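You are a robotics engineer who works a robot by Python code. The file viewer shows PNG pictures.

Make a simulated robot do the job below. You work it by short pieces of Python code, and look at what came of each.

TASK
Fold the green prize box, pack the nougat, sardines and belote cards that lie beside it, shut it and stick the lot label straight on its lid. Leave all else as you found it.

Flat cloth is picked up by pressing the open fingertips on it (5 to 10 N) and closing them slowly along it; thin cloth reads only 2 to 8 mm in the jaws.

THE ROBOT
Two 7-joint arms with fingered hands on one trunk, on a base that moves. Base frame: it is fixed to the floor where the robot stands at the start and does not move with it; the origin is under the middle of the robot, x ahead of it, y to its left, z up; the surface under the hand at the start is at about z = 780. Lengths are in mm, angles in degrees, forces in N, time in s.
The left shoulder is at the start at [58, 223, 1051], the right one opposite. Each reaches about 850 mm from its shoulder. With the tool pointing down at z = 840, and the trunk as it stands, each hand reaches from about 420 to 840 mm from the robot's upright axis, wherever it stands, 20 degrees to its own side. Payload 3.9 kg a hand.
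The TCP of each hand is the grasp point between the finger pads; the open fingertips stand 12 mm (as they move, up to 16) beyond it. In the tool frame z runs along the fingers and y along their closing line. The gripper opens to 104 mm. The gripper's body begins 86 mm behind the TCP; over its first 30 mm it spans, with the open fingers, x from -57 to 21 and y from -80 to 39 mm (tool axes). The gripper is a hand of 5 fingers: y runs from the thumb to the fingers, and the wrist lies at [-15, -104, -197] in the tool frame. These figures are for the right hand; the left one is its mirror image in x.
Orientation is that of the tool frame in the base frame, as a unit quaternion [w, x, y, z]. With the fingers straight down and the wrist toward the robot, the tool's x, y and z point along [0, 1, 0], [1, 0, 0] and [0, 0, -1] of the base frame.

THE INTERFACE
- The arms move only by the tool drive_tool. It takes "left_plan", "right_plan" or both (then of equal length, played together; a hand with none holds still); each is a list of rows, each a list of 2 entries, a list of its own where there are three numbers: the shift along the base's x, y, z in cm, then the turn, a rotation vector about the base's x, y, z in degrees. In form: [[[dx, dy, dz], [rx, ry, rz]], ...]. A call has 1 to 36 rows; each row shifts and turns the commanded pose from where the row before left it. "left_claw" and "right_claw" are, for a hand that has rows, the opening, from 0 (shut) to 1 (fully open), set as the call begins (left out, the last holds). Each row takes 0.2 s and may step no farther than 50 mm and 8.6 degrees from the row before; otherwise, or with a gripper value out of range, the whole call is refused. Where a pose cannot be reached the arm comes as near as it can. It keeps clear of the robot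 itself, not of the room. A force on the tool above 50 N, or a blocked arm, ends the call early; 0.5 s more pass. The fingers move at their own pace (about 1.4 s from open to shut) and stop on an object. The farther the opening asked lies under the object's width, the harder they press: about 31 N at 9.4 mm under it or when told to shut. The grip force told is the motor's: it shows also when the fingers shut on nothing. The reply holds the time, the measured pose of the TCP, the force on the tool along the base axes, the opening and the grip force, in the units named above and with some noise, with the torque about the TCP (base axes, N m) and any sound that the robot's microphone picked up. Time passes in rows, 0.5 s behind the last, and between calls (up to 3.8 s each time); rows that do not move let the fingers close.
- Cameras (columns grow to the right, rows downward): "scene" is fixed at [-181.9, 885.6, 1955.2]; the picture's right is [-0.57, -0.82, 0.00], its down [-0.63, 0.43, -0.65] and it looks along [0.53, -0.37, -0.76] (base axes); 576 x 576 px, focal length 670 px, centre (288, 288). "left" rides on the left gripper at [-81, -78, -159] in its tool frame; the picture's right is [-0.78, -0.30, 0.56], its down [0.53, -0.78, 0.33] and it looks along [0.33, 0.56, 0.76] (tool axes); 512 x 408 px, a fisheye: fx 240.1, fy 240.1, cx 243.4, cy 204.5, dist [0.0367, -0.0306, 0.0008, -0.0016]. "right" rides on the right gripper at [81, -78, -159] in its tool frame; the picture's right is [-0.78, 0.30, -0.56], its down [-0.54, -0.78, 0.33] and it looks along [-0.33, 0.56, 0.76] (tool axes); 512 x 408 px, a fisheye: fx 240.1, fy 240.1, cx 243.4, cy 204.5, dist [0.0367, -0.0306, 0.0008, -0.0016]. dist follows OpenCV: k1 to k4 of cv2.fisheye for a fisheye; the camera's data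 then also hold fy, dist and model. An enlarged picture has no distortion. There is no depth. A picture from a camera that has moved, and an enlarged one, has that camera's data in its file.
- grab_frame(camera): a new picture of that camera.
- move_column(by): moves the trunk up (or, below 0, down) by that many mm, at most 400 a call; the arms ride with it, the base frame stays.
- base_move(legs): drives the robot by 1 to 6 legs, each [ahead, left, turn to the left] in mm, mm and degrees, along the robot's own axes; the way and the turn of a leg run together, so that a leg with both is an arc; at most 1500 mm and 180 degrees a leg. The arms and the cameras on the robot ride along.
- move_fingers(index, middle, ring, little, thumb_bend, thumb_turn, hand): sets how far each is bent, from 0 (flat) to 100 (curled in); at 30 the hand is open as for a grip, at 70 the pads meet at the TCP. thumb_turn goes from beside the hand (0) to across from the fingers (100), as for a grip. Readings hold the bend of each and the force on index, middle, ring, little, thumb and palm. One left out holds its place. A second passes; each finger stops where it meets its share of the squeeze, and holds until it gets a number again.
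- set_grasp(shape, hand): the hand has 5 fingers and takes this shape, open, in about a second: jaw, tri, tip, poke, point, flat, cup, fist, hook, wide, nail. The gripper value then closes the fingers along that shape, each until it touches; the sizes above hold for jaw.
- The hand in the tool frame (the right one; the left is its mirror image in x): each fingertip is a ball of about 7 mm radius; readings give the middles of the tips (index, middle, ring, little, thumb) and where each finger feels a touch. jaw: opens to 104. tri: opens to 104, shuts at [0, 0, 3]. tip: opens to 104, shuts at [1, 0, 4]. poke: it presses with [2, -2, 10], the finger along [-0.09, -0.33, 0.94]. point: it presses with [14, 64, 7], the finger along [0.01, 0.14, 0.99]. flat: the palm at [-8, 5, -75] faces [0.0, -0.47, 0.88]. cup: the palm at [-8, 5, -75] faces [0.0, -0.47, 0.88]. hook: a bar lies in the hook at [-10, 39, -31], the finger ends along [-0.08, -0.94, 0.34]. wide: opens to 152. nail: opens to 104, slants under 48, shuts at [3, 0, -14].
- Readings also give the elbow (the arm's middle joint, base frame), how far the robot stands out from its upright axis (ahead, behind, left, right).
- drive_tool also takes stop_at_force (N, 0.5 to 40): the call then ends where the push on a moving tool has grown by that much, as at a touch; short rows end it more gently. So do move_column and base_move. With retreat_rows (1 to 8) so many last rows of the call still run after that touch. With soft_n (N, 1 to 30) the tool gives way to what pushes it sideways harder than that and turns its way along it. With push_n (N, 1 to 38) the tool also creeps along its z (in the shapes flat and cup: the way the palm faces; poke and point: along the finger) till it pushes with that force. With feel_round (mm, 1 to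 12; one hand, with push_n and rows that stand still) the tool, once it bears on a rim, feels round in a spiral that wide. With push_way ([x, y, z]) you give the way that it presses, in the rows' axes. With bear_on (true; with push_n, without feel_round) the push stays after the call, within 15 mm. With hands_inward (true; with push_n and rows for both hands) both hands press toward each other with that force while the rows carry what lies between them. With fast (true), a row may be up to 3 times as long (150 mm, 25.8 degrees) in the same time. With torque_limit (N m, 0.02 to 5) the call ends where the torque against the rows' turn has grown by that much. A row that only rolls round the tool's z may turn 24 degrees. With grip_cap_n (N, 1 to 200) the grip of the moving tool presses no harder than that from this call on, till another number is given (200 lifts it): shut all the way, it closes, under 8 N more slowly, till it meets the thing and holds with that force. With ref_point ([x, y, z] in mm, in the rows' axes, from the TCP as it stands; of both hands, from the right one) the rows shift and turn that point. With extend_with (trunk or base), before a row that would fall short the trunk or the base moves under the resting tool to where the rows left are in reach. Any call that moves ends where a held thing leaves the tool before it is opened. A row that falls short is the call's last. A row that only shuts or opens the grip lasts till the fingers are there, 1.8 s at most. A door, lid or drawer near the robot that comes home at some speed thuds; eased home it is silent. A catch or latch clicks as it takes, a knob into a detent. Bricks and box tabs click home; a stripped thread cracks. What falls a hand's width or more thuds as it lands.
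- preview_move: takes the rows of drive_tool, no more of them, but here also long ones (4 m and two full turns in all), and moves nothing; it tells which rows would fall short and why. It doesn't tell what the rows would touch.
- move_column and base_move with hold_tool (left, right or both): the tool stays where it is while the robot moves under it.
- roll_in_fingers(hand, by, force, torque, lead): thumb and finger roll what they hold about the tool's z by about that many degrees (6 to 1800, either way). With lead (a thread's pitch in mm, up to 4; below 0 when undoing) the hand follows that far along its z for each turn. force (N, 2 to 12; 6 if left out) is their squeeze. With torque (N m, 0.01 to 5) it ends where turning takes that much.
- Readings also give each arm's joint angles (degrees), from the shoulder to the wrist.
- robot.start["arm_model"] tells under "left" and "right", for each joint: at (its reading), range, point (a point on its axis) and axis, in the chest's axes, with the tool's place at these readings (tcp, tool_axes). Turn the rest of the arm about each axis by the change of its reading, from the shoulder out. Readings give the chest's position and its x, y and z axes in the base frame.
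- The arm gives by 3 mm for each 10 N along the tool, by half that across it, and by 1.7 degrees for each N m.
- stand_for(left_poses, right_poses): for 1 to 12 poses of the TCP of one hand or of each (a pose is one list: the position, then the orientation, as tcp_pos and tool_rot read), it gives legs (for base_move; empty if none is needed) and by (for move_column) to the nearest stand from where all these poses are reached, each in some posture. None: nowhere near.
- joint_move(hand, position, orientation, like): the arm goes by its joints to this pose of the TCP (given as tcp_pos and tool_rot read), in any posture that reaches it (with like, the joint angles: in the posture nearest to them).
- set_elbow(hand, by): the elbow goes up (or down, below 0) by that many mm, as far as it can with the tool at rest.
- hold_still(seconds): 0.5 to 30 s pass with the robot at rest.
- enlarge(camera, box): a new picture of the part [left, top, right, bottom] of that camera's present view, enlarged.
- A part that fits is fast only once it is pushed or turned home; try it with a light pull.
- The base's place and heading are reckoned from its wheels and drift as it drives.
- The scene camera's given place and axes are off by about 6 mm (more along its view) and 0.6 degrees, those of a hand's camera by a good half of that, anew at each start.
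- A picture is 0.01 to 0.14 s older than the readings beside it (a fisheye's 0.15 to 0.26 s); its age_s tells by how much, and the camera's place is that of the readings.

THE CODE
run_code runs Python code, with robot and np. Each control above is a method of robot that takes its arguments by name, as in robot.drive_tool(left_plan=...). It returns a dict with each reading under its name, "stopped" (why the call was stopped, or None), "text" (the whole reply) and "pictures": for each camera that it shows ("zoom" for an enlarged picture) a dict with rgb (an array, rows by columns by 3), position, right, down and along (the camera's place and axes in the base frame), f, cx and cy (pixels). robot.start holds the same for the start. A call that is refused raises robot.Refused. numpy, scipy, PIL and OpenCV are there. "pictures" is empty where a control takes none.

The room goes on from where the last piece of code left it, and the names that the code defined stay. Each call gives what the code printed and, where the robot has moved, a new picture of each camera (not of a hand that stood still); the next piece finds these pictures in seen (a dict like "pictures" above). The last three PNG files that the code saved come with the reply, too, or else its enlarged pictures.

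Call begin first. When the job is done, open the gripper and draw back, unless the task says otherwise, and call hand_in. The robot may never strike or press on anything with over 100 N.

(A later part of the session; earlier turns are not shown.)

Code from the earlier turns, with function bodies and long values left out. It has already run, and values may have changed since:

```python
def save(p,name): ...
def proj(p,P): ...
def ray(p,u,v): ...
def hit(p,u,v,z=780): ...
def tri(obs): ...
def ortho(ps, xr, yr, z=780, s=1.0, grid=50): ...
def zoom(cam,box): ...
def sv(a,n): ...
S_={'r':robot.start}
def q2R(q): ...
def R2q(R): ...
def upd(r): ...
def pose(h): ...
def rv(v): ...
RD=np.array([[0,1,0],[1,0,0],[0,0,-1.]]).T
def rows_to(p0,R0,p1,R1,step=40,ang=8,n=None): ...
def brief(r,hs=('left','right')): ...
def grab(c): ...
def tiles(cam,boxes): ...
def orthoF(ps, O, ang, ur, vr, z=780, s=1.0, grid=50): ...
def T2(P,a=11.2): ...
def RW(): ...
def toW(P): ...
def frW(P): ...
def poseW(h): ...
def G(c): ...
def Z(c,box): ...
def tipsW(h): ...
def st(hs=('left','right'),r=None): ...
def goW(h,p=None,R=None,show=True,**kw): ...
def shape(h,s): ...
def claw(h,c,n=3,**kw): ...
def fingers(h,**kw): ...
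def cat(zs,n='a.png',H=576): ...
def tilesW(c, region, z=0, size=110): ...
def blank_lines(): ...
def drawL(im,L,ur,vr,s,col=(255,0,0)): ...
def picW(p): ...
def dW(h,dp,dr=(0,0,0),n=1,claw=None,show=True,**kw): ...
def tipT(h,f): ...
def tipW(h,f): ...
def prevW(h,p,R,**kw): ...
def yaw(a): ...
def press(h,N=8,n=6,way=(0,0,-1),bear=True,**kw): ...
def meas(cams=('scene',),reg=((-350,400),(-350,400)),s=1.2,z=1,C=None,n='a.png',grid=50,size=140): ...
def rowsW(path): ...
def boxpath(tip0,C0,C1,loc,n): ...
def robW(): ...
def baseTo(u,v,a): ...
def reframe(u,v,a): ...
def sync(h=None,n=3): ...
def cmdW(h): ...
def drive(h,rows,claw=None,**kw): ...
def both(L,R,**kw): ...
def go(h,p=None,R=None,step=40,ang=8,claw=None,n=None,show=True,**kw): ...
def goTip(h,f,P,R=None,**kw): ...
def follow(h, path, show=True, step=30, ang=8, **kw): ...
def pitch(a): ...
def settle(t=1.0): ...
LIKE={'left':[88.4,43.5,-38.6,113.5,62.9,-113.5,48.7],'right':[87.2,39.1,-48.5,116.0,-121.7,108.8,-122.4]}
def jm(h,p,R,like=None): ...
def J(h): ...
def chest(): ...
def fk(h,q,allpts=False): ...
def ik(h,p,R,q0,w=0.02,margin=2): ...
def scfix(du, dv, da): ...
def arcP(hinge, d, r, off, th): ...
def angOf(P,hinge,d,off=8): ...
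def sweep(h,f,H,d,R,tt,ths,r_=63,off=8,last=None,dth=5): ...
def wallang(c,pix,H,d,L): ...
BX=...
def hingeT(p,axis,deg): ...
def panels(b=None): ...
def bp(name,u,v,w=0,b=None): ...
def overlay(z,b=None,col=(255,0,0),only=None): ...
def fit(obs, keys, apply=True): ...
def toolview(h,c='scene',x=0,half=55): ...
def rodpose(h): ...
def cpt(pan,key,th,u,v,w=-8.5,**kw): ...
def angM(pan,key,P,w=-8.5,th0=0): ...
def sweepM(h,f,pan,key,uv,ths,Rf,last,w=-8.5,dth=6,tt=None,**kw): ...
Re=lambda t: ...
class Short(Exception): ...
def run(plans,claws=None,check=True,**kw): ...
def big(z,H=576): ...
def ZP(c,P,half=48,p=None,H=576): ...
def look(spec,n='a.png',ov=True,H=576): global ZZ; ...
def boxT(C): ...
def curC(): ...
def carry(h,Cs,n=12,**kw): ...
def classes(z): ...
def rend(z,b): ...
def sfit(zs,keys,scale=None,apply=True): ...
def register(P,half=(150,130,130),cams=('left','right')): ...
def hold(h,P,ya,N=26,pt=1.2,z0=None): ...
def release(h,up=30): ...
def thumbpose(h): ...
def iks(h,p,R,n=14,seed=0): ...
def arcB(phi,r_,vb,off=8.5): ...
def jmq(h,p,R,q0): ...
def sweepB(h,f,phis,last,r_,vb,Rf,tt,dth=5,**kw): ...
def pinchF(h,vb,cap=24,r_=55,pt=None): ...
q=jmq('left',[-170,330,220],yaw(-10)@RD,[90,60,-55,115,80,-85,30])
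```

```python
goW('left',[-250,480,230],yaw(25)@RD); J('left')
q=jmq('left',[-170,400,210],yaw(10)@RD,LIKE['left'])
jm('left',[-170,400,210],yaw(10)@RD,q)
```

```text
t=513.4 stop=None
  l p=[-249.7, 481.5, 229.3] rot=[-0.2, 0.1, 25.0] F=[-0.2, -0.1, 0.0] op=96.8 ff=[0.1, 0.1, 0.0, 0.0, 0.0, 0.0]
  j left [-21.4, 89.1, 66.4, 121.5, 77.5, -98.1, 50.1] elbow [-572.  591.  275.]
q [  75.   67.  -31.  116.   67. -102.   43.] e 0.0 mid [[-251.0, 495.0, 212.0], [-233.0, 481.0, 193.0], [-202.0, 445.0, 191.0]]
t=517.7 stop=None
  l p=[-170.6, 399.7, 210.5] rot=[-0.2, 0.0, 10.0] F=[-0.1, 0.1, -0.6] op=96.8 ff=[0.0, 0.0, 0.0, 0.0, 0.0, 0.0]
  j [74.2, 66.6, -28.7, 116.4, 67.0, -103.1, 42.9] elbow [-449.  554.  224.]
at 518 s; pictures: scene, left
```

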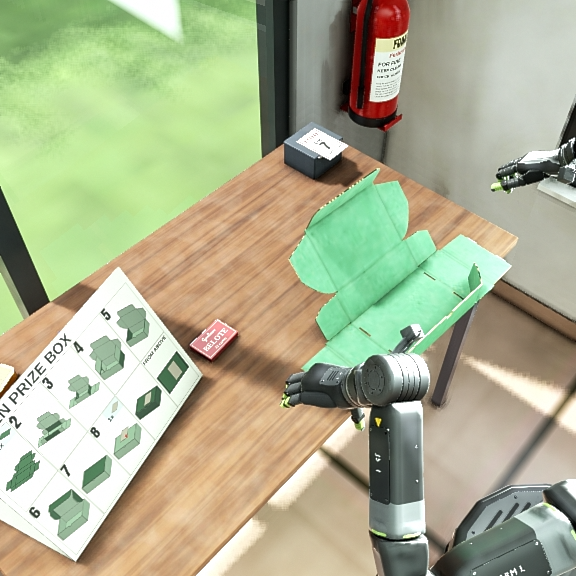

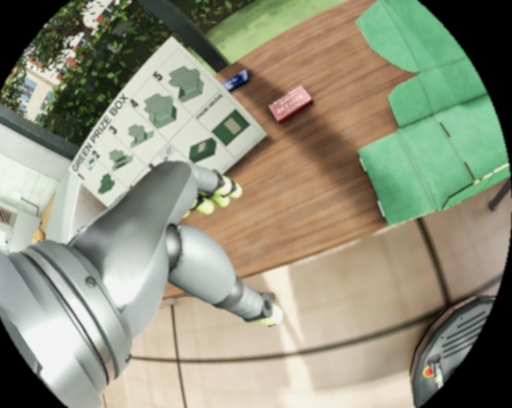

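```python
hold('left',bp('IL',5,243),-28,30,pt=1.2,z0=120); J('left')
R0h=np.array([[0,0,1],[1,0,0],[0,1,0.]]).T
TH=np.array(S_['r']['right_fingertips'])
def hookpose(B,L,gap=0,vb=-122,rho=95,psi=None):
    b=dict(BX); b.update(B=B,L=L); T=panels(b)['L'][0]
    if psi is None: psi=np.clip(0.5*(B+L-90),-20,32)
    R=yaw(BX['a'])@pitch(psi)@rv([-15,0,0])@R0h
    c=(T@np.array([155+rho,vb,-8.5,1]))[:3]; p=c-R@TH[1]; n=T[:3,2]
    w=((p+TH@R.T)-c)@n
    return p-n*(w.max()+gap),R
p,R=hookpose(BX['B'],BX['L'],18,vb=-260); print(p)
goW('right',[-40,-330,200],R); J('right')
goW('right',p,R)
p,R=hookpose(BX['B'],BX['L'],18); goW('right',p,R,step=25); J('right')
print(tipsW('right').round())
look([('scene',bp('L',230,-100),80),('right',bp('L',250,-130),90),('left',bp('B',150,0),130)])
```

```text
t=527.5 stop=None
  l p=[-67.2, 236.7, 11.6] rot=[-0.0, -2.4, -27.8] F=[-5.0, 3.8, 29.6] op=93.9 ff=[0.0, 14.9, 0.0, 0.0, 14.8, 0.0]
[[-18.8, 204.8, 11.2], [-8.8, 218.7, 10.1], [-120.1, 264.8, 8.3]]
  j left [58.8, 43.3, -43.4, 100.1, 54.7, -70.4, 12.1] elbow [-390.  476.  120.]
[  94.90237112 -262.39883571  119.1576947 ]
t=530.9 stop=None
  r p=[-42.1, -330.0, 199.2] rot=[75.2, 15.1, -15.4] F=[-0.2, -0.5, 0.8] op=40.0 ff=[0.0, 0.0, 0.0, 0.1, 0.1, 0.0]
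  j right [89.9, 66.5, -74.2, 63.3, 144.7, -62.9, 26.1] elbow [-435. -479.  248.]
Traceback (most recent call last):
  File "code12", line 27, in goW
    r=go(h,None if p is None else frW(p),None if R is None else RW()@R,show=False,**kw)
  File "code28", line 34, in go
    r=drive(h,rows[:36],claw,**kw); rows=rows[36:]
  File "code28", line 27, in drive
    def drive(h,rows,claw=None,**kw): return run({h:rows},{h:claw},**kw)
                                             ~~~^^^^^^^^^^^^^^^^^^^^^^^^
  File "code41", line 7, in run
    if 'fall short' in t: raise Short(' | '.join(l for l in t.split('\n') if 'short' in l))
                          ^^^^^^^^^^^^^^^^^^^^^^^^^^^^^^^^^^^^^^^^^^^^^^^^^^^^^^^^^^^^^^^^^
Short: right hand would fall short: row 5 (row 5: the arm is stretched; short by 22.0 mm and 0.0 degrees; the last pose is in reach with the trunk moved by -150.0 mm; with extend_with the robot looks for a place from which the rows are in reach)
at 531 s; pictures: scene, right, left
```

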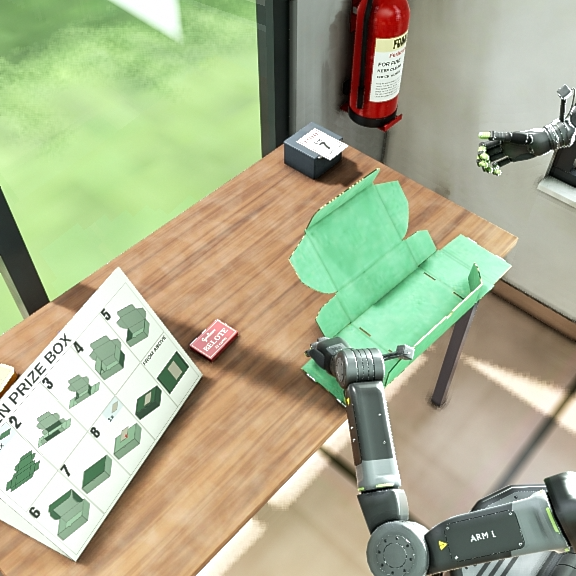

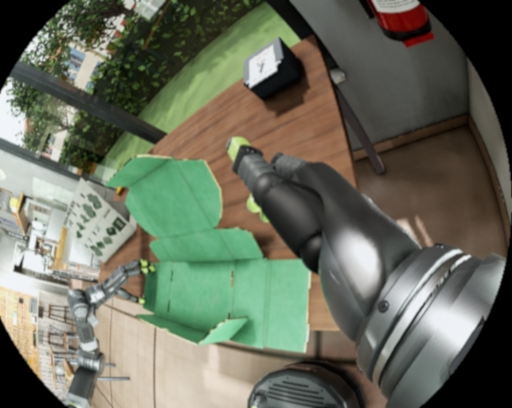

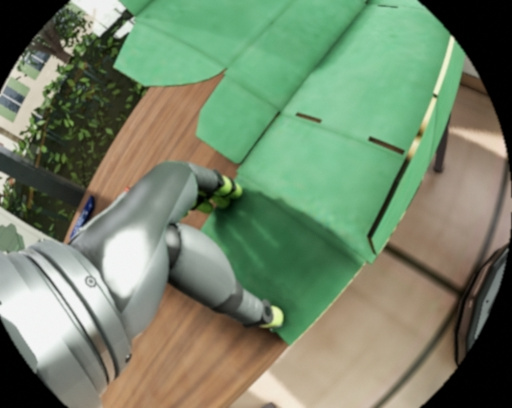

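```python
st()
look([('scene',bp('SL',0,200),45),('left',bp('SL',0,200),110),('right',bp('SL',0,200),45)])
cat(ZZ,'b.png')
```

```text
t=530.9 stop=None
  l p=[-64.9, 237.5, 12.4] rot=[-0.0, -2.5, -28.0] F=[-4.9, 3.5, 30.9] op=93.6 ff=[0.0, 14.3, 0.1, 0.1, 15.9, 0.0]
  r p=[-42.1, -330.0, 199.2] rot=[75.2, 15.1, -15.4] F=[-0.2, -0.5, 0.8] op=40.0 ff=[0.0, 0.0, 0.0, 0.1, 0.1, 0.0]
at 533 s; pictures: a.png, b.png
```

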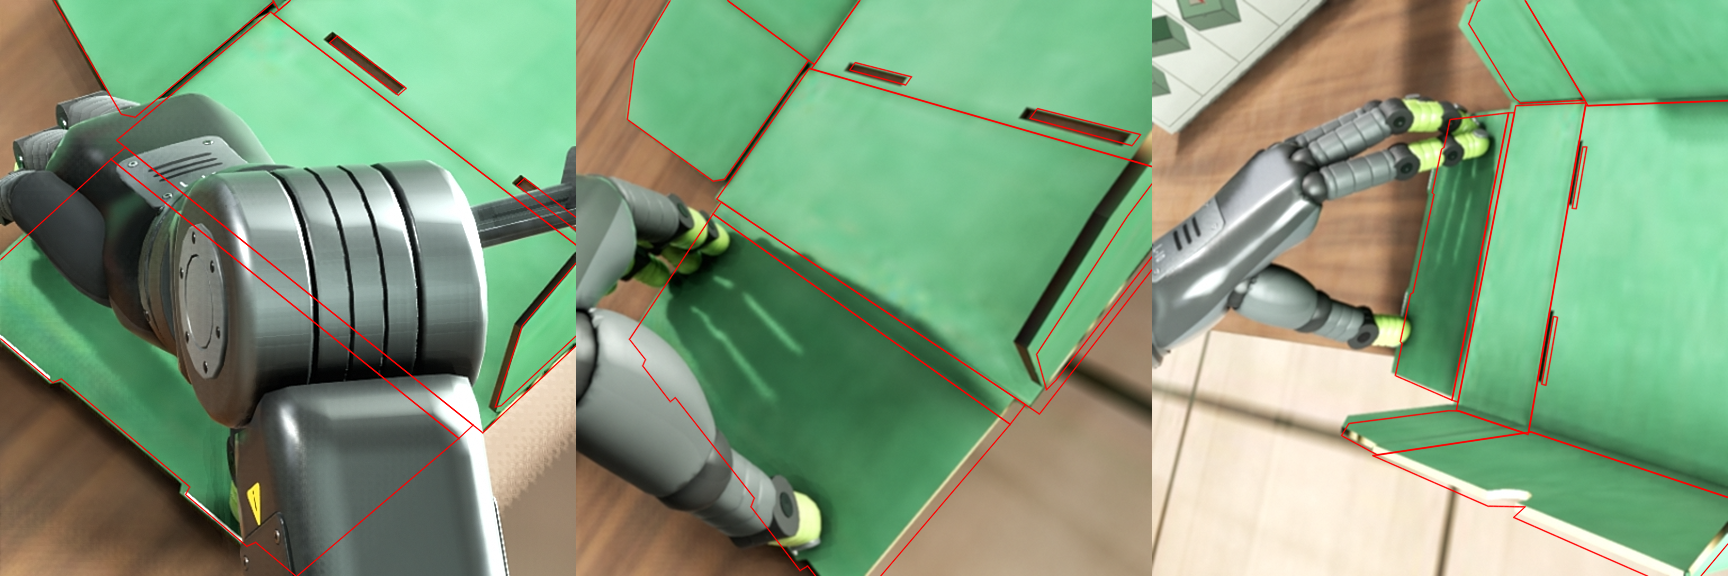

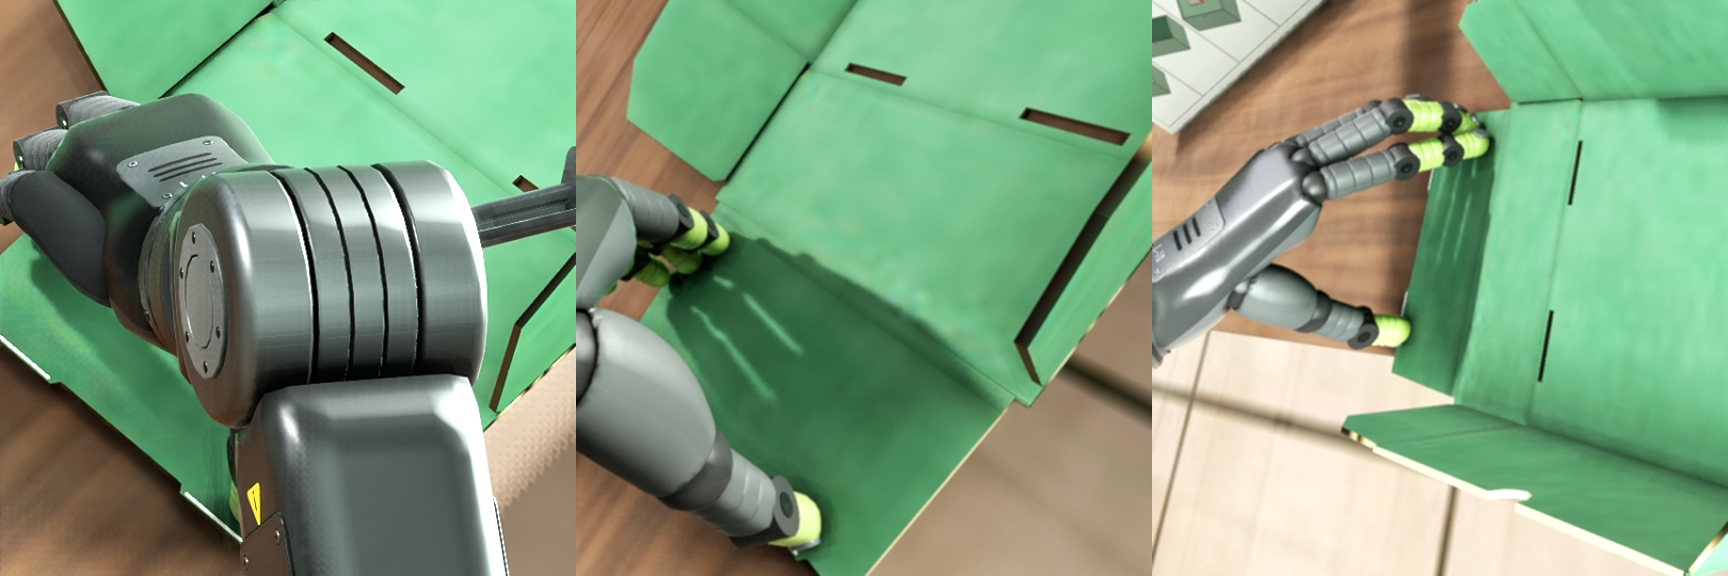

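```python
p,R=hookpose(BX['B'],BX['L'],14,vb=-203); print(p)
goW('right',p+[-30,-10,30],R); goW('right',p,R); J('right')
p,R=hookpose(BX['B'],BX['L'],14); goW('right',p,R,step=20); J('right')
print(tipsW('right').round())
look([('scene',bp('L',230,-100),80),('right',bp('L',250,-130),90),('left',bp('B',150,0),130)])
```

```text
[  94.83298152 -205.31832122  121.7673022 ]
t=537.1 stop=None
  r p=[63.1, -215.7, 155.4] rot=[75.2, 15.1, -15.4] F=[0.3, 0.4, 0.7] op=40.0 ff=[0.1, 0.1, 0.0, 0.1, 0.0, 0.0]
t=538.1 stop=None
  r p=[93.3, -206.2, 123.1] rot=[75.2, 15.1, -15.4] F=[-0.2, -0.3, -0.8] op=40.0 ff=[0.0, 0.0, 0.0, 0.0, 0.0, 0.0]
  j right [87.8, 30.7, -70.3, 24.1, 139.4, -62.8, 16.1] elbow [-301. -339.  216.]
t=539.7 stop=None
  r p=[97.1, -125.0, 123.5] rot=[75.4, 14.7, -15.5] F=[0.2, -2.5, 1.0] op=40.0 ff=[0.0, 0.0, 0.0, 0.0, 0.7, 1.4]
  j right [85.8, 30.7, -71.2, 40.2, 134.2, -49.7, 26.7] elbow [-298. -338.  205.]
[[ 131. -142.  123.]
 [ 128. -140.  104.]
 [ 117. -147.   91.]
 [ 102. -166.   81.]
 [ 161. -156.  162.]]
at 540 s; pictures: scene, right, a.png
```

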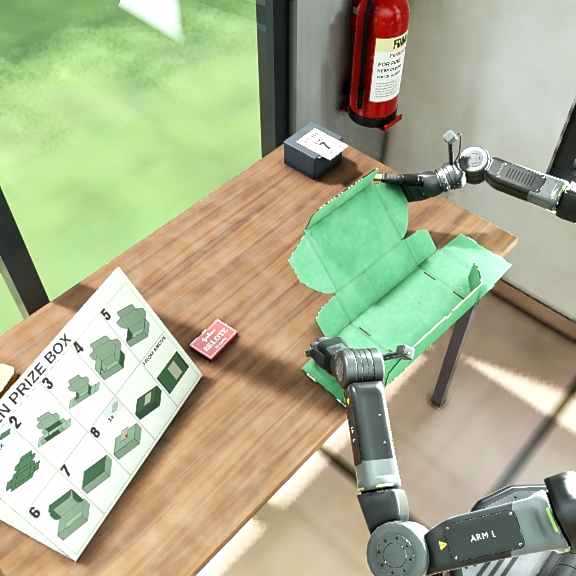

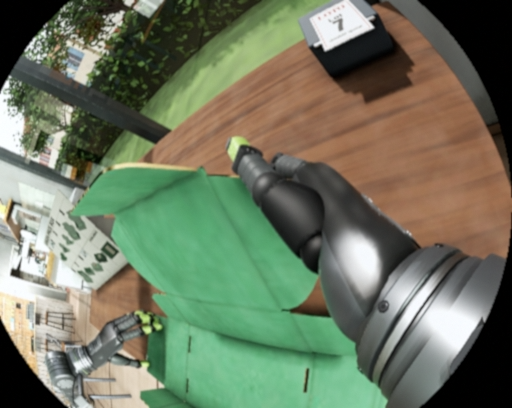

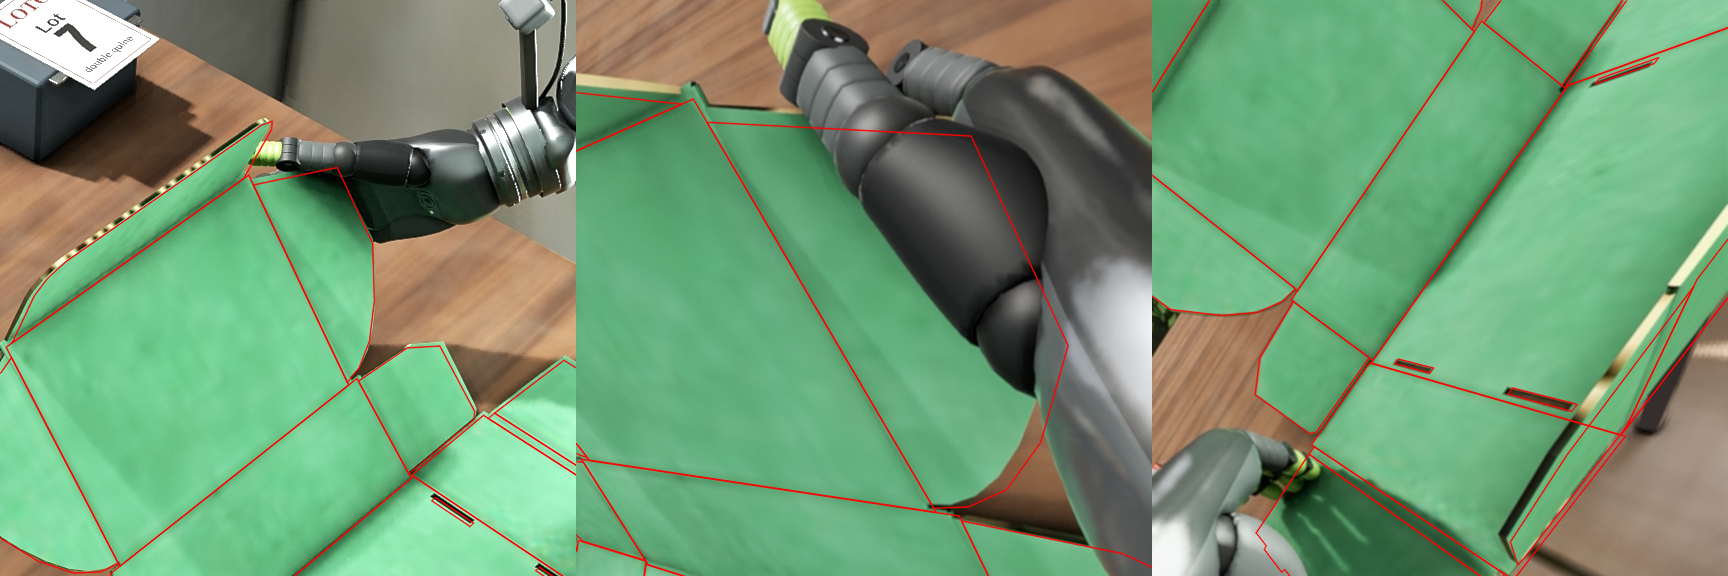

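```python
def hooksweep(seq,last):
    for B,L in seq:
        n=max(2,int(abs(B+L-sum(last))/5)); path=[hookpose(last[0]+(B-last[0])*t,last[1]+(L-last[1])*t,0,vb=-135,rho=100) for t in np.linspace(0,1,n+1)[1:]]
        last=(B,L); r=follow('right',path,show=False)
        print(B,L,r['right_finger forces'],(RW().T@np.array(r['right_wrist_force'])).round(1),'| o',r['left_finger forces'],(RW().T@np.array(r['left_wrist_force'])).round(1),r['stopped'] or '')
    return last
p,R=hookpose(BX['B'],BX['L'],14,vb=-135,rho=100); goW('right',p,R)
last=hooksweep([(60,10),(75,15),(90,18),(105,20),(115,21)],(45,4))
BX['B'],BX['L']=last
look([('scene',[-70,-30,80],110),('right',bp('B',150,-100),120),('left',bp('B',120,110),100)])
```

```text
t=543.6 stop=None
  r p=[99.6, -137.9, 126.2] rot=[75.3, 14.8, -15.4] F=[-0.3, 0.1, -0.4] op=40.0 ff=[0.1, 0.1, 0.0, 0.0, 0.0, 0.0]
60 10 [0.6, 0.0, 0.1, 0.0, 0.0, 0.0] [ 0.4 -0.2 -0.7] | o [0.0, 15.1, 0.0, 0.1, 14.9, 0.0] [-5.7  2.5 30. ] 
75 15 [0.0, 0.0, 0.1, 0.9, 0.0, 0.0] [ 0.6 -0.4  0. ] | o [0.0, 14.2, 0.0, 0.0, 15.8, 0.1] [-4.8  2.4 30. ] 
90 18 [0.0, 0.1, 0.0, 1.1, 0.0, 0.0] [ 1.  -1.1 -0.3] | o [0.1, 15.4, 0.0, 0.0, 13.7, 0.1] [-2.5  0.7 28.9] 
105 20 [0.0, 0.1, 0.0, 1.5, 0.0, 0.0] [ 1.2 -1.6  0.5] | o [0.1, 14.0, 0.0, 0.1, 15.7, 0.0] [-4.5  3.1 29.9] 
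115 21 [0.0, 0.0, 0.1, 1.2, 0.1, 0.0] [ 1.3 -0.5  0.9] | o [0.1, 13.0, 0.0, 0.0, 16.1, 0.1] [-3.3  2.1 29.5]
at 551 s; pictures: scene, right, a.png
```

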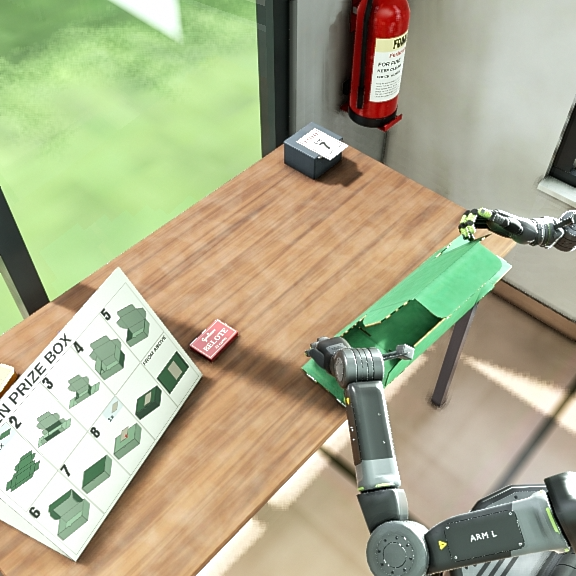

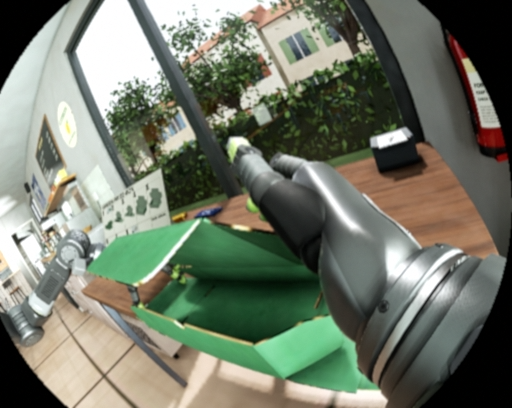

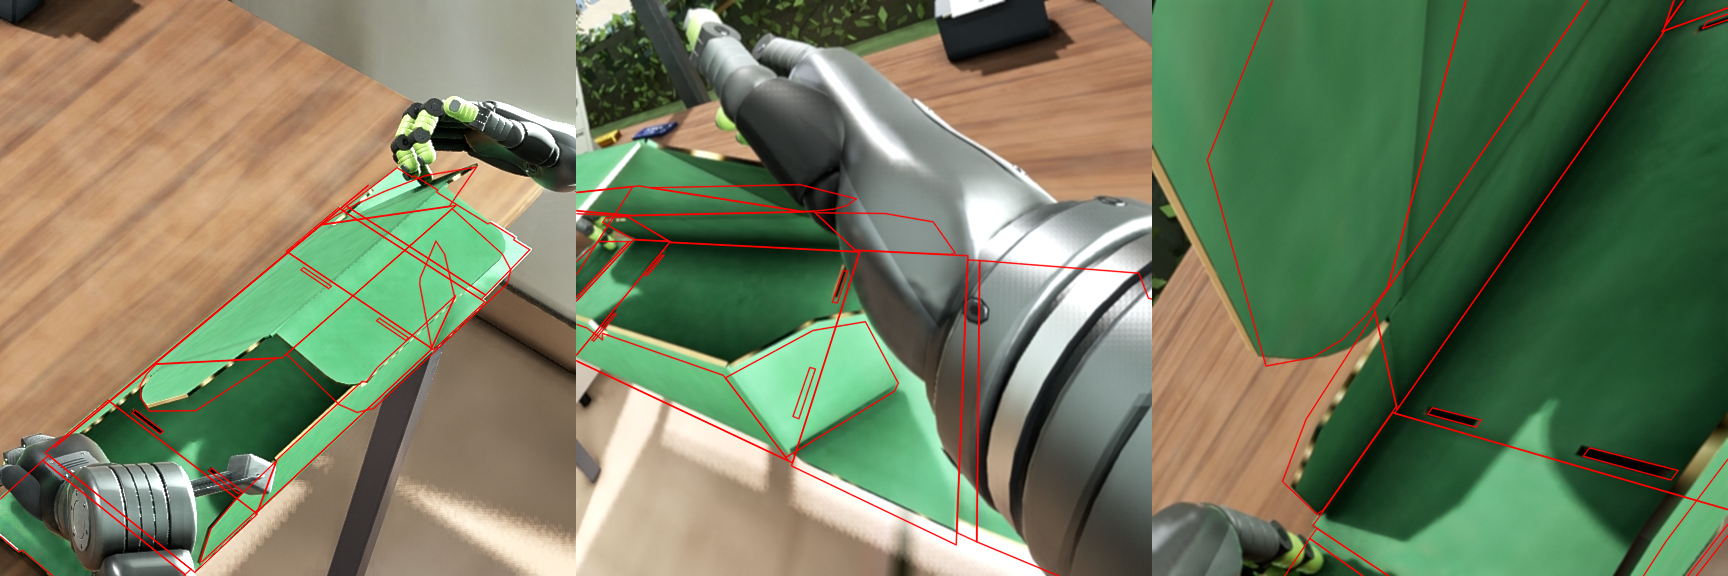

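```python
zs,zr,zl=ZZ
fit([(zl,236,322,'B',155,117.5),(zl,143,486,'EBL',137,191),(zl,102,343,'FL',222,177),(zs,274,335,'L',308,109),(zs,148,407,'FL',222,177),(zs,188,398,'FL',278,177),(zr,644-576,141,'L',308,-109)],['B','L'])
last=hooksweep([(121,21),(126,21)],last)
BX['B']+=11
look([('scene',[-70,-30,80],110),('right',bp('B',150,-100),120),('left',bp('B',120,110),100)])
```

```text
{'B': 121.1, 'L': 4.8} res [1.9 1.5 2.2 2.4 0.2 2.4 2.6]
121 21 [0.0, 0.0, 0.0, 1.3, 0.0, 0.1] [0.8 0.1 0.4] | o [0.0, 13.4, 0.1, 0.1, 15.2, 0.0] [-3.3  2.9 28.4] 
126 21 [0.0, 0.0, 0.0, 1.3, 0.1, 0.1] [ 0.6 -0.4  1.3] | o [0.0, 13.3, 0.0, 0.0, 15.8, 0.1] [-2.6  2.6 30.5]
at 555 s; pictures: scene, right, a.png
```

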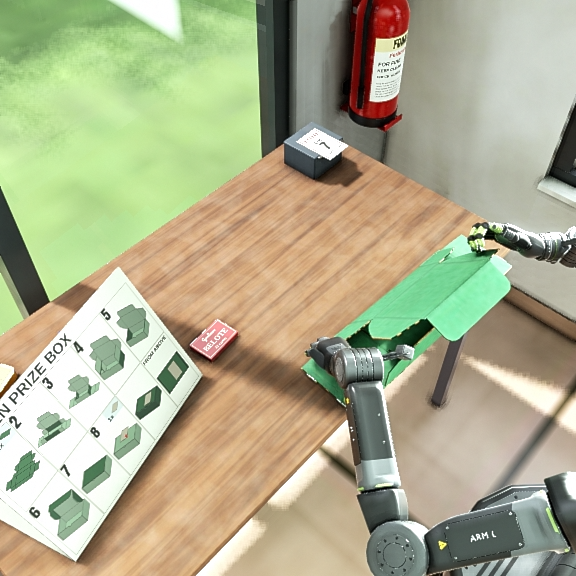

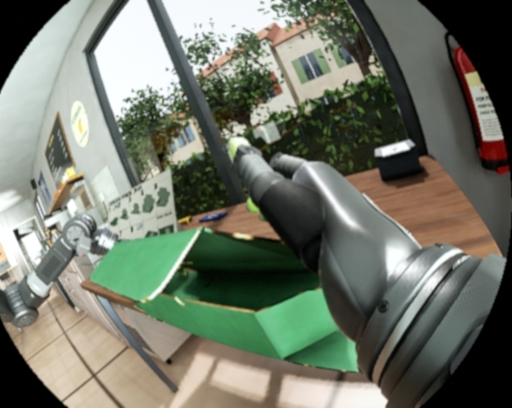

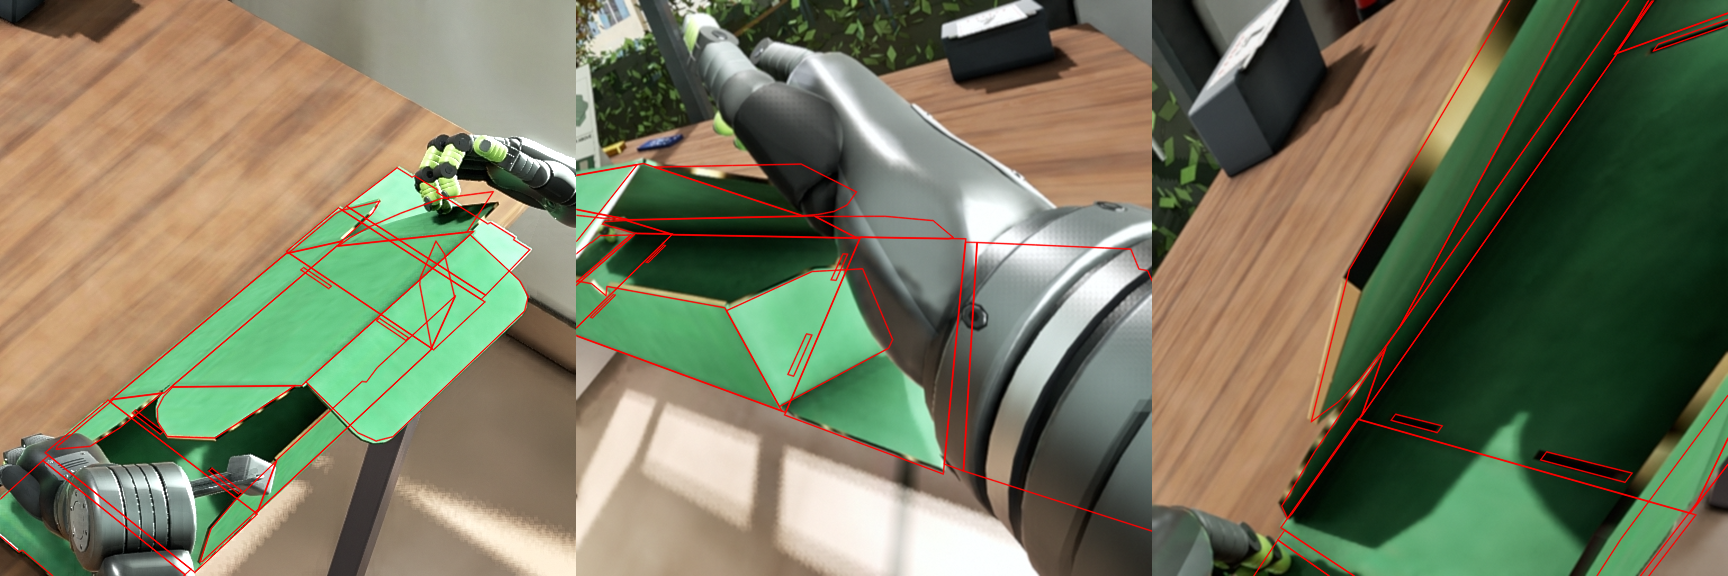

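```python
last=hooksweep([(105,15),(90,8),(80,2),(66,0)],last)
dW('right',[0,-90,0],n=3)
BX['B']=86;BX['L']=0
look([('scene',[-40,-30,120],120),('left',bp('B',120,110),110)],H=700); sfit(ZZ,['B','L','T']); cat([overlay(z) for z in ZZ],H=700)
```

```text
105 15 [0.0, 0.0, 0.0, 0.2, 0.0, 0.0] [-0.2  0.1  0.5] | o [0.0, 13.5, 0.0, 0.0, 15.4, 0.0] [-1.4  2.6 28.9] 
90 8 [0.0, 0.0, 0.1, 0.0, 0.0, 0.0] [ 0.   1.  -0.2] | o [0.0, 14.6, 0.0, 0.1, 14.8, 0.0] [-1.8  2.9 28.6] 
80 2 [0.1, 0.0, 0.0, 0.0, 0.0, 0.0] [-0.  -0.6  0.4] | o [0.0, 13.6, 0.0, 0.0, 15.6, 0.0] [-2.7  3.4 29.4] 
66 0 [0.1, 0.0, 0.1, 0.0, 0.0, 0.1] [ 0.8 -0.1 -0.2] | o [0.1, 13.8, 0.1, 0.0, 15.5, 0.0] [-3.1  2.9 30. ] 
t=563.8 stop=None
  r p=[38.8, -224.4, 168.7] rot=[75.1, 8.2, -9.9] F=[-0.5, -0.5, -0.6] op=39.7 ff=[0.1, 0.1, 0.0, 0.0, 0.0, 0.1]
{'B': 105.6, 'L': -0.1, 'T': 60.6} miss 5704.0
at 564 s; pictures: scene, right, a.png
```

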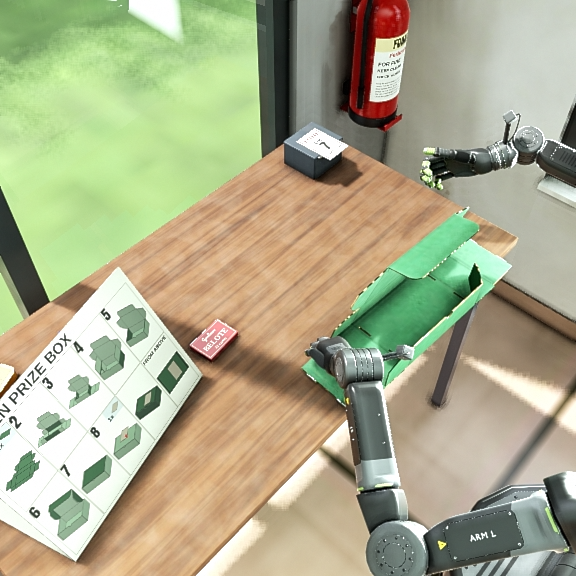

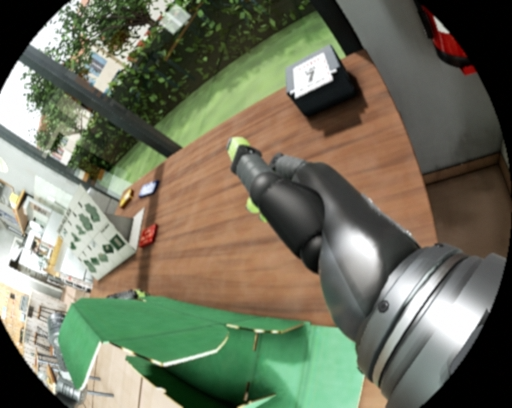

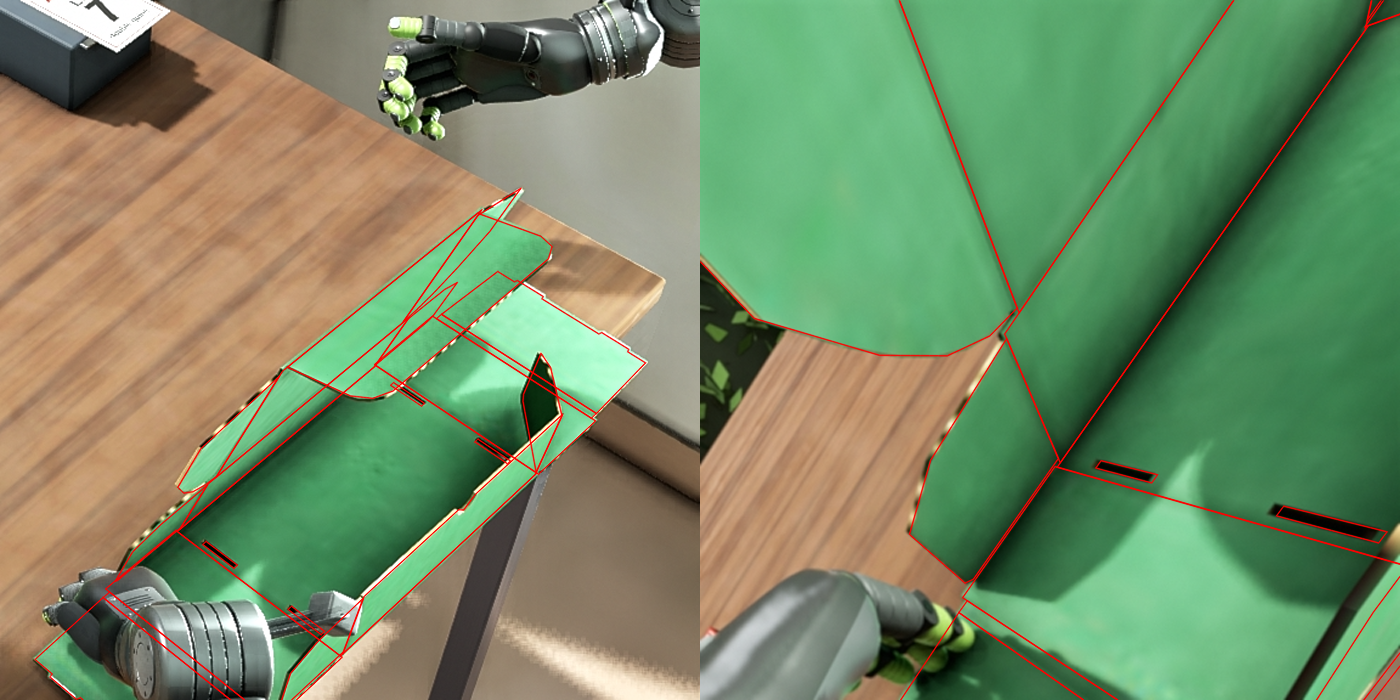

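```python
def bW(u,v,z): return (panels()['base'][0]@np.array([u,v,z,1.]))[:3]
Rk=yaw(BX['a'])@rv([-15,0,0])@R0h
goW('right',bW(-20,-225,165),Rk); goW('right',bW(-55,-215,150),Rk); goW('right',bW(-55,-108,150),Rk,step=25)
def knuck(phi):
    r=goW('right',bW(78.5+150/np.tan(np.radians(phi))-76,-108,150),Rk,step=10,show=False)
    print(phi,r['right_finger forces'],(RW().T@np.array(r['right_wrist_force'])).round(1))
for ph in (95,85,75,68): knuck(ph)
z1=ZP('scene',[-40,-30,120],120,H=700); BX['B']=68; sfit([z1],['B','L']); a1=overlay(z1)
for ph in (80,95,108): knuck(ph)
z2=ZP('scene',[-40,-30,120],120,H=700); BX['B']=88;BX['L']=0; sfit([z2],['B','L'])
cat([a1,overlay(z2)],H=700)
```

```text
(resync right e=5.0 ea=0.3) []
t=567.6 stop=None
  r p=[-120.4, -230.2, 167.4] rot=[75.1, -1.8, -2.2] F=[-0.6, 0.8, -0.2] op=39.8 ff=[0.0, 0.0, 0.0, 0.0, 0.0, 0.1]
t=568.4 stop=None
  r p=[-147.8, -217.9, 152.6] rot=[75.1, -1.9, -2.2] F=[-0.5, -0.2, 0.5] op=39.8 ff=[0.0, 0.1, 0.1, 0.0, 0.0, 0.0]
t=570.0 stop=None
  r p=[-142.9, -111.2, 150.6] rot=[75.3, -2.2, -2.5] F=[-0.6, -0.9, 0.4] op=39.8 ff=[0.1, 0.1, 0.0, 0.0, 0.1, 0.1]
95 [0.0, 0.2, 0.0, 0.0, 0.0, 0.0] [-0.2  0.4  0.4]
85 [0.0, 0.1, 0.0, 0.0, 0.0, 0.0] [ 0.5 -0.3  0.2]
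75 [0.0, 0.3, 0.0, 0.0, 0.0, 0.1] [ 0.7 -0.4  0.7]
68 [0.1, 0.2, 0.4, 0.0, 0.1, 0.1] [ 0.3 -0.3  0.3]
{'B': 68.9, 'L': -1.6} miss 5871.0
80 [0.1, 0.0, 0.1, 0.0, 0.0, 0.0] [-0.4  1.   0. ]
95 [0.0, 0.0, 0.1, 0.0, 0.1, 0.0] [ 0.1  0.5 -1. ]
108 [0.0, 0.0, 0.0, 0.0, 0.0, 0.0] [-0.1 -0.1  0.3]
{'B': 81.5, 'L': -0.8} miss 2810.0
at 580 s; pictures: scene, right, a.png
```

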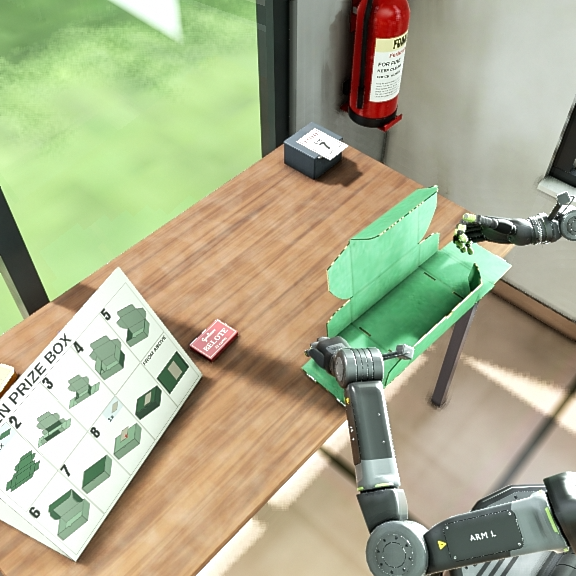

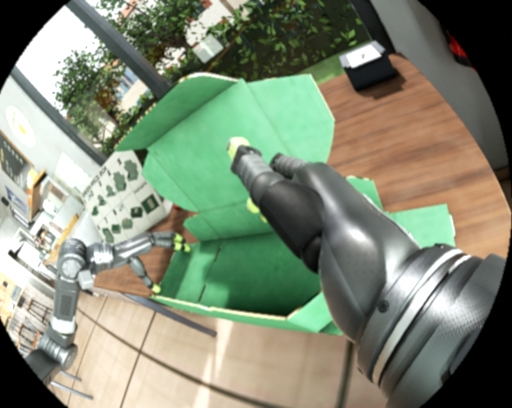

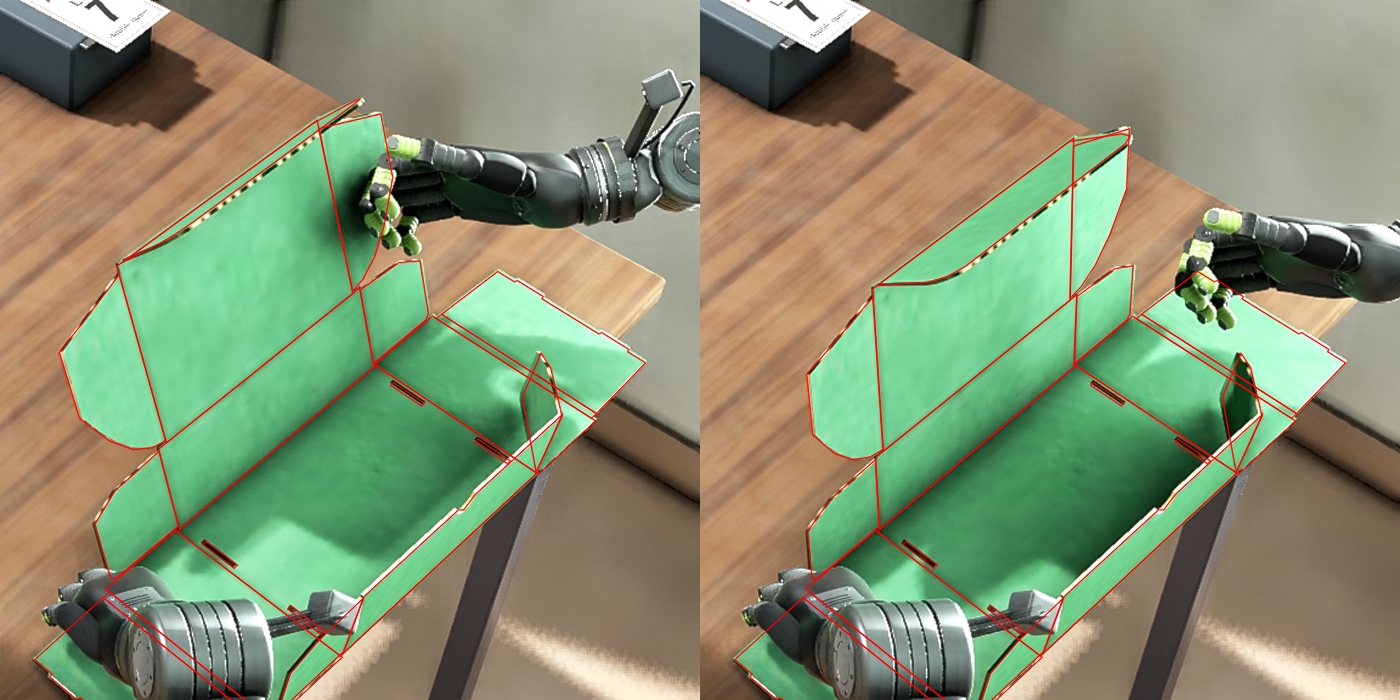

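```python
goW('right',bW(-55,-260,170),Rk)
goW('right',bW(-30,-290,150),yaw(60)@RD); shape('right','point'); settle(1.0); J('right')
tp=tipT('right','index'); print(tp)
Reb=lambda t: yaw(BX['a']+72-17*np.clip(t,0,130)/130)@pitch(-5)@RD
goTip('right','index',cpt('EBR','EBR',-12,128,-225),Reb(0)); J('right')
goTip('right','index',cpt('EBR','EBR',-12,128,-174),Reb(0))
sweepM('right','index','EBR','EBR',(128,-173),[10,30,50],Reb,-12,tt=tp)
BX['EBR']=50
look([('scene',bW(40,-130,60),70),('right',bW(50,-140,40),90),('left',bW(50,-120,40),50)])
```

```text
t=583.8 stop=None
  r p=[-151.6, -262.7, 171.9] rot=[75.1, -2.2, -2.4] F=[0.4, 0.9, -0.1] op=40.0 ff=[0.1, 0.1, 0.0, 0.0, 0.0, 0.0]
t=586.9 stop=None
  r p=[-126.7, -295.7, 149.5] rot=[-0.2, 0.0, 60.2] F=[-0.6, 0.2, 0.1] op=40.0 ff=[0.0, 0.0, 0.0, 0.1, 0.0, 0.0]
  j right [74.6, 61.4, -39.0, 90.3, 99.4, -87.8, -34.3] elbow [-424. -471.  207.]
[14.2 62.5 -0.1]
   (resync right e=5.1 ea=0.4) []
t=591.5 stop=None
  r p=[16.2, -295.6, 49.1] rot=[-2.7, 4.4, 68.7] F=[0.4, -0.2, -0.5] op=95.9 ff=[0.0, 0.0, 0.0, 0.0, 0.0, 0.0]
  j right [87.8, 30.9, -48.5, 32.9, 85.1, -89.2, -71.0] elbow [-296. -342.  222.]
t=592.5 stop=None
  r p=[2.5, -245.9, 52.8] rot=[-3.2, 4.3, 69.2] F=[0.2, 1.2, -0.2] op=95.9 ff=[0.0, 0.0, 0.0, 0.1, 0.0, 0.0]
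cmd 10 ang 11.8 at [ 127. -173.] [0.4, 0.0, 0.1, 0.0, 0.1, 0.1] [-0.3  0.2  0.6] | o [0.1, 14.7, 0.0, 0.1, 15.8, 0.0]  
cmd 30 ang 30.4 at [ 128. -175.] [1.1, 0.0, 0.0, 0.0, 0.1, 0.1] [ 1.7 -0.8 -0.5] | o [0.0, 13.9, 0.0, 0.0, 16.2, 0.0]  
cmd 50 ang 47.8 at [ 130. -175.] [3.9, 0.0, 0.0, 0.1, 0.0, 0.0] [ 2.7 -3.1 -0.5] | o [0.0, 14.4, 0.0, 0.0, 16.0, 0.1]
at 597 s; pictures: scene, right, a.png
```

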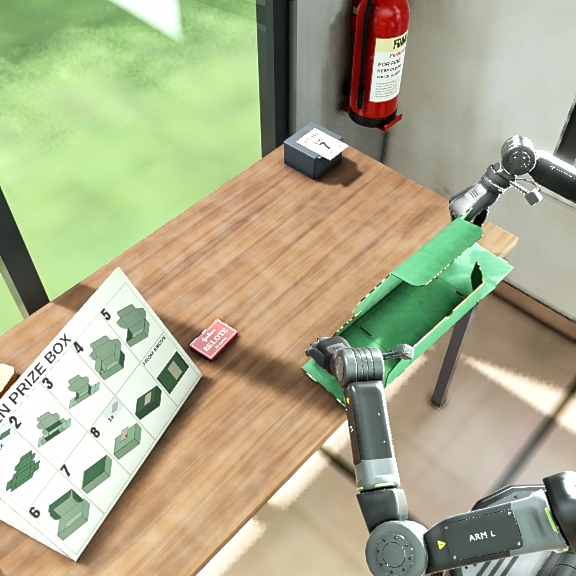

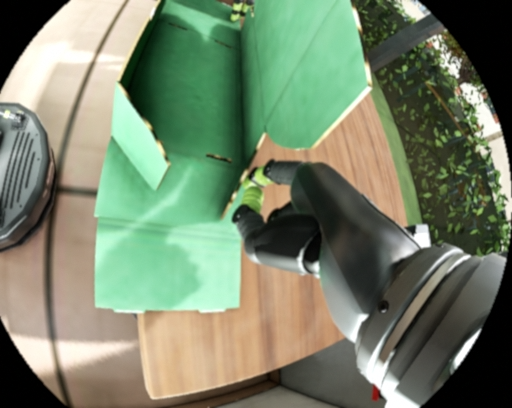

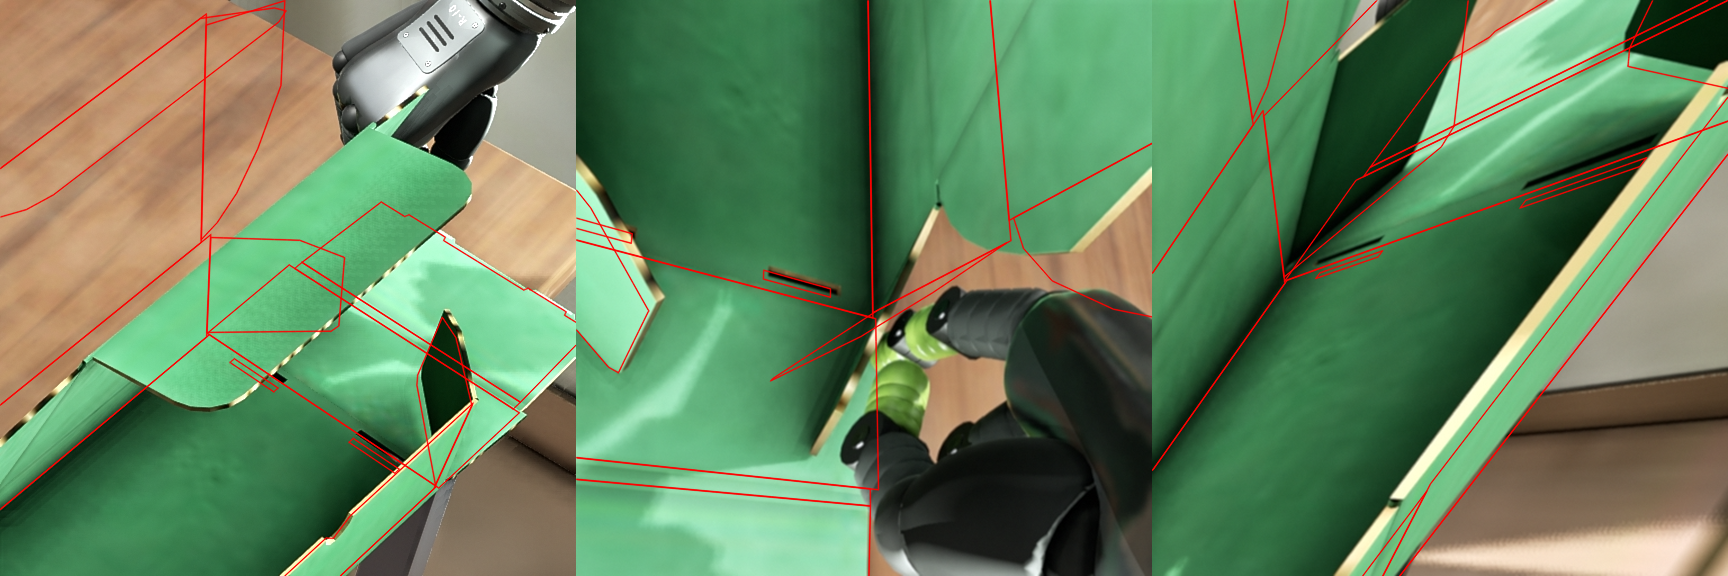

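```python
sweepM('right','index','EBR','EBR',(128,-173),[20,0],Reb,50,tt=tp)
dW('right',[-10,-70,10],n=3)
def setlid(h='right',phi=72,s=-1):
    R=yaw(BX['a']-s*45)@pitch(25)@RD; t=tipT(h,'index')
    path=[bW(20,235*s,130),bW(-10,215*s,150),bW(-5,135*s,150)]
    follow(h,[(P-R@t,R) for P in path],show=False)
    follow(h,[(bW(u,135*s,150)-R@t,R) for u in np.linspace(10,78.5+150/np.tan(np.radians(phi))-9,10)],show=False)
    print(S_['r'][h+'_finger forces'])
    follow(h,[(bW(u,135*s,150)-R@t,R) for u in (115,105,95,85,60)]+[(bW(50,225*s,140)-R@t,R)])
setlid()
BX['EBR']=3
look([('scene',[-40,-30,100],120),('left',bp('B',120,0),110)],H=700); sfit(ZZ,['u','v','a','B','L']); cat([overlay(z) for z in ZZ],H=700)
```

```text
cmd 20 ang 22.8 at [ 128. -173.] [0.0, 0.0, 0.1, 0.0, 0.1, 0.0] [ 0.4 -0.2 -1.7] | o [0.0, 12.6, 0.0, 0.1, 17.6, 0.0]  
cmd 0 ang 3.1 at [ 130. -173.] [0.0, 0.1, 0.0, 0.0, 0.1, 0.0] [-0.2  0.  -0.1] | o [0.0, 13.5, 0.0, 0.0, 16.6, 0.1]  
t=602.6 stop=None
  r p=[-17.8, -319.6, 63.9] rot=[-3.1, 4.1, 69.1] F=[-0.4, -0.9, 0.3] op=0.0 ff=[0.1, 0.1, 0.0, 0.0, 0.0, 0.0]
[0.1, 0.0, 0.1, 0.0, 0.0, 0.1]
t=611.3 stop=None
  r p=[-81.6, -282.1, 113.9] rot=[9.1, -24.1, 41.5] F=[0.1, 0.2, -0.2] op=0.1 ff=[0.0, 0.0, 0.0, 0.1, 0.1, 0.0]
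{'u': -84.5, 'v': -8.3, 'a': -3.6, 'B': 82.6, 'L': -0.9} miss 6051.0
at 612 s; pictures: scene, right, a.png
```

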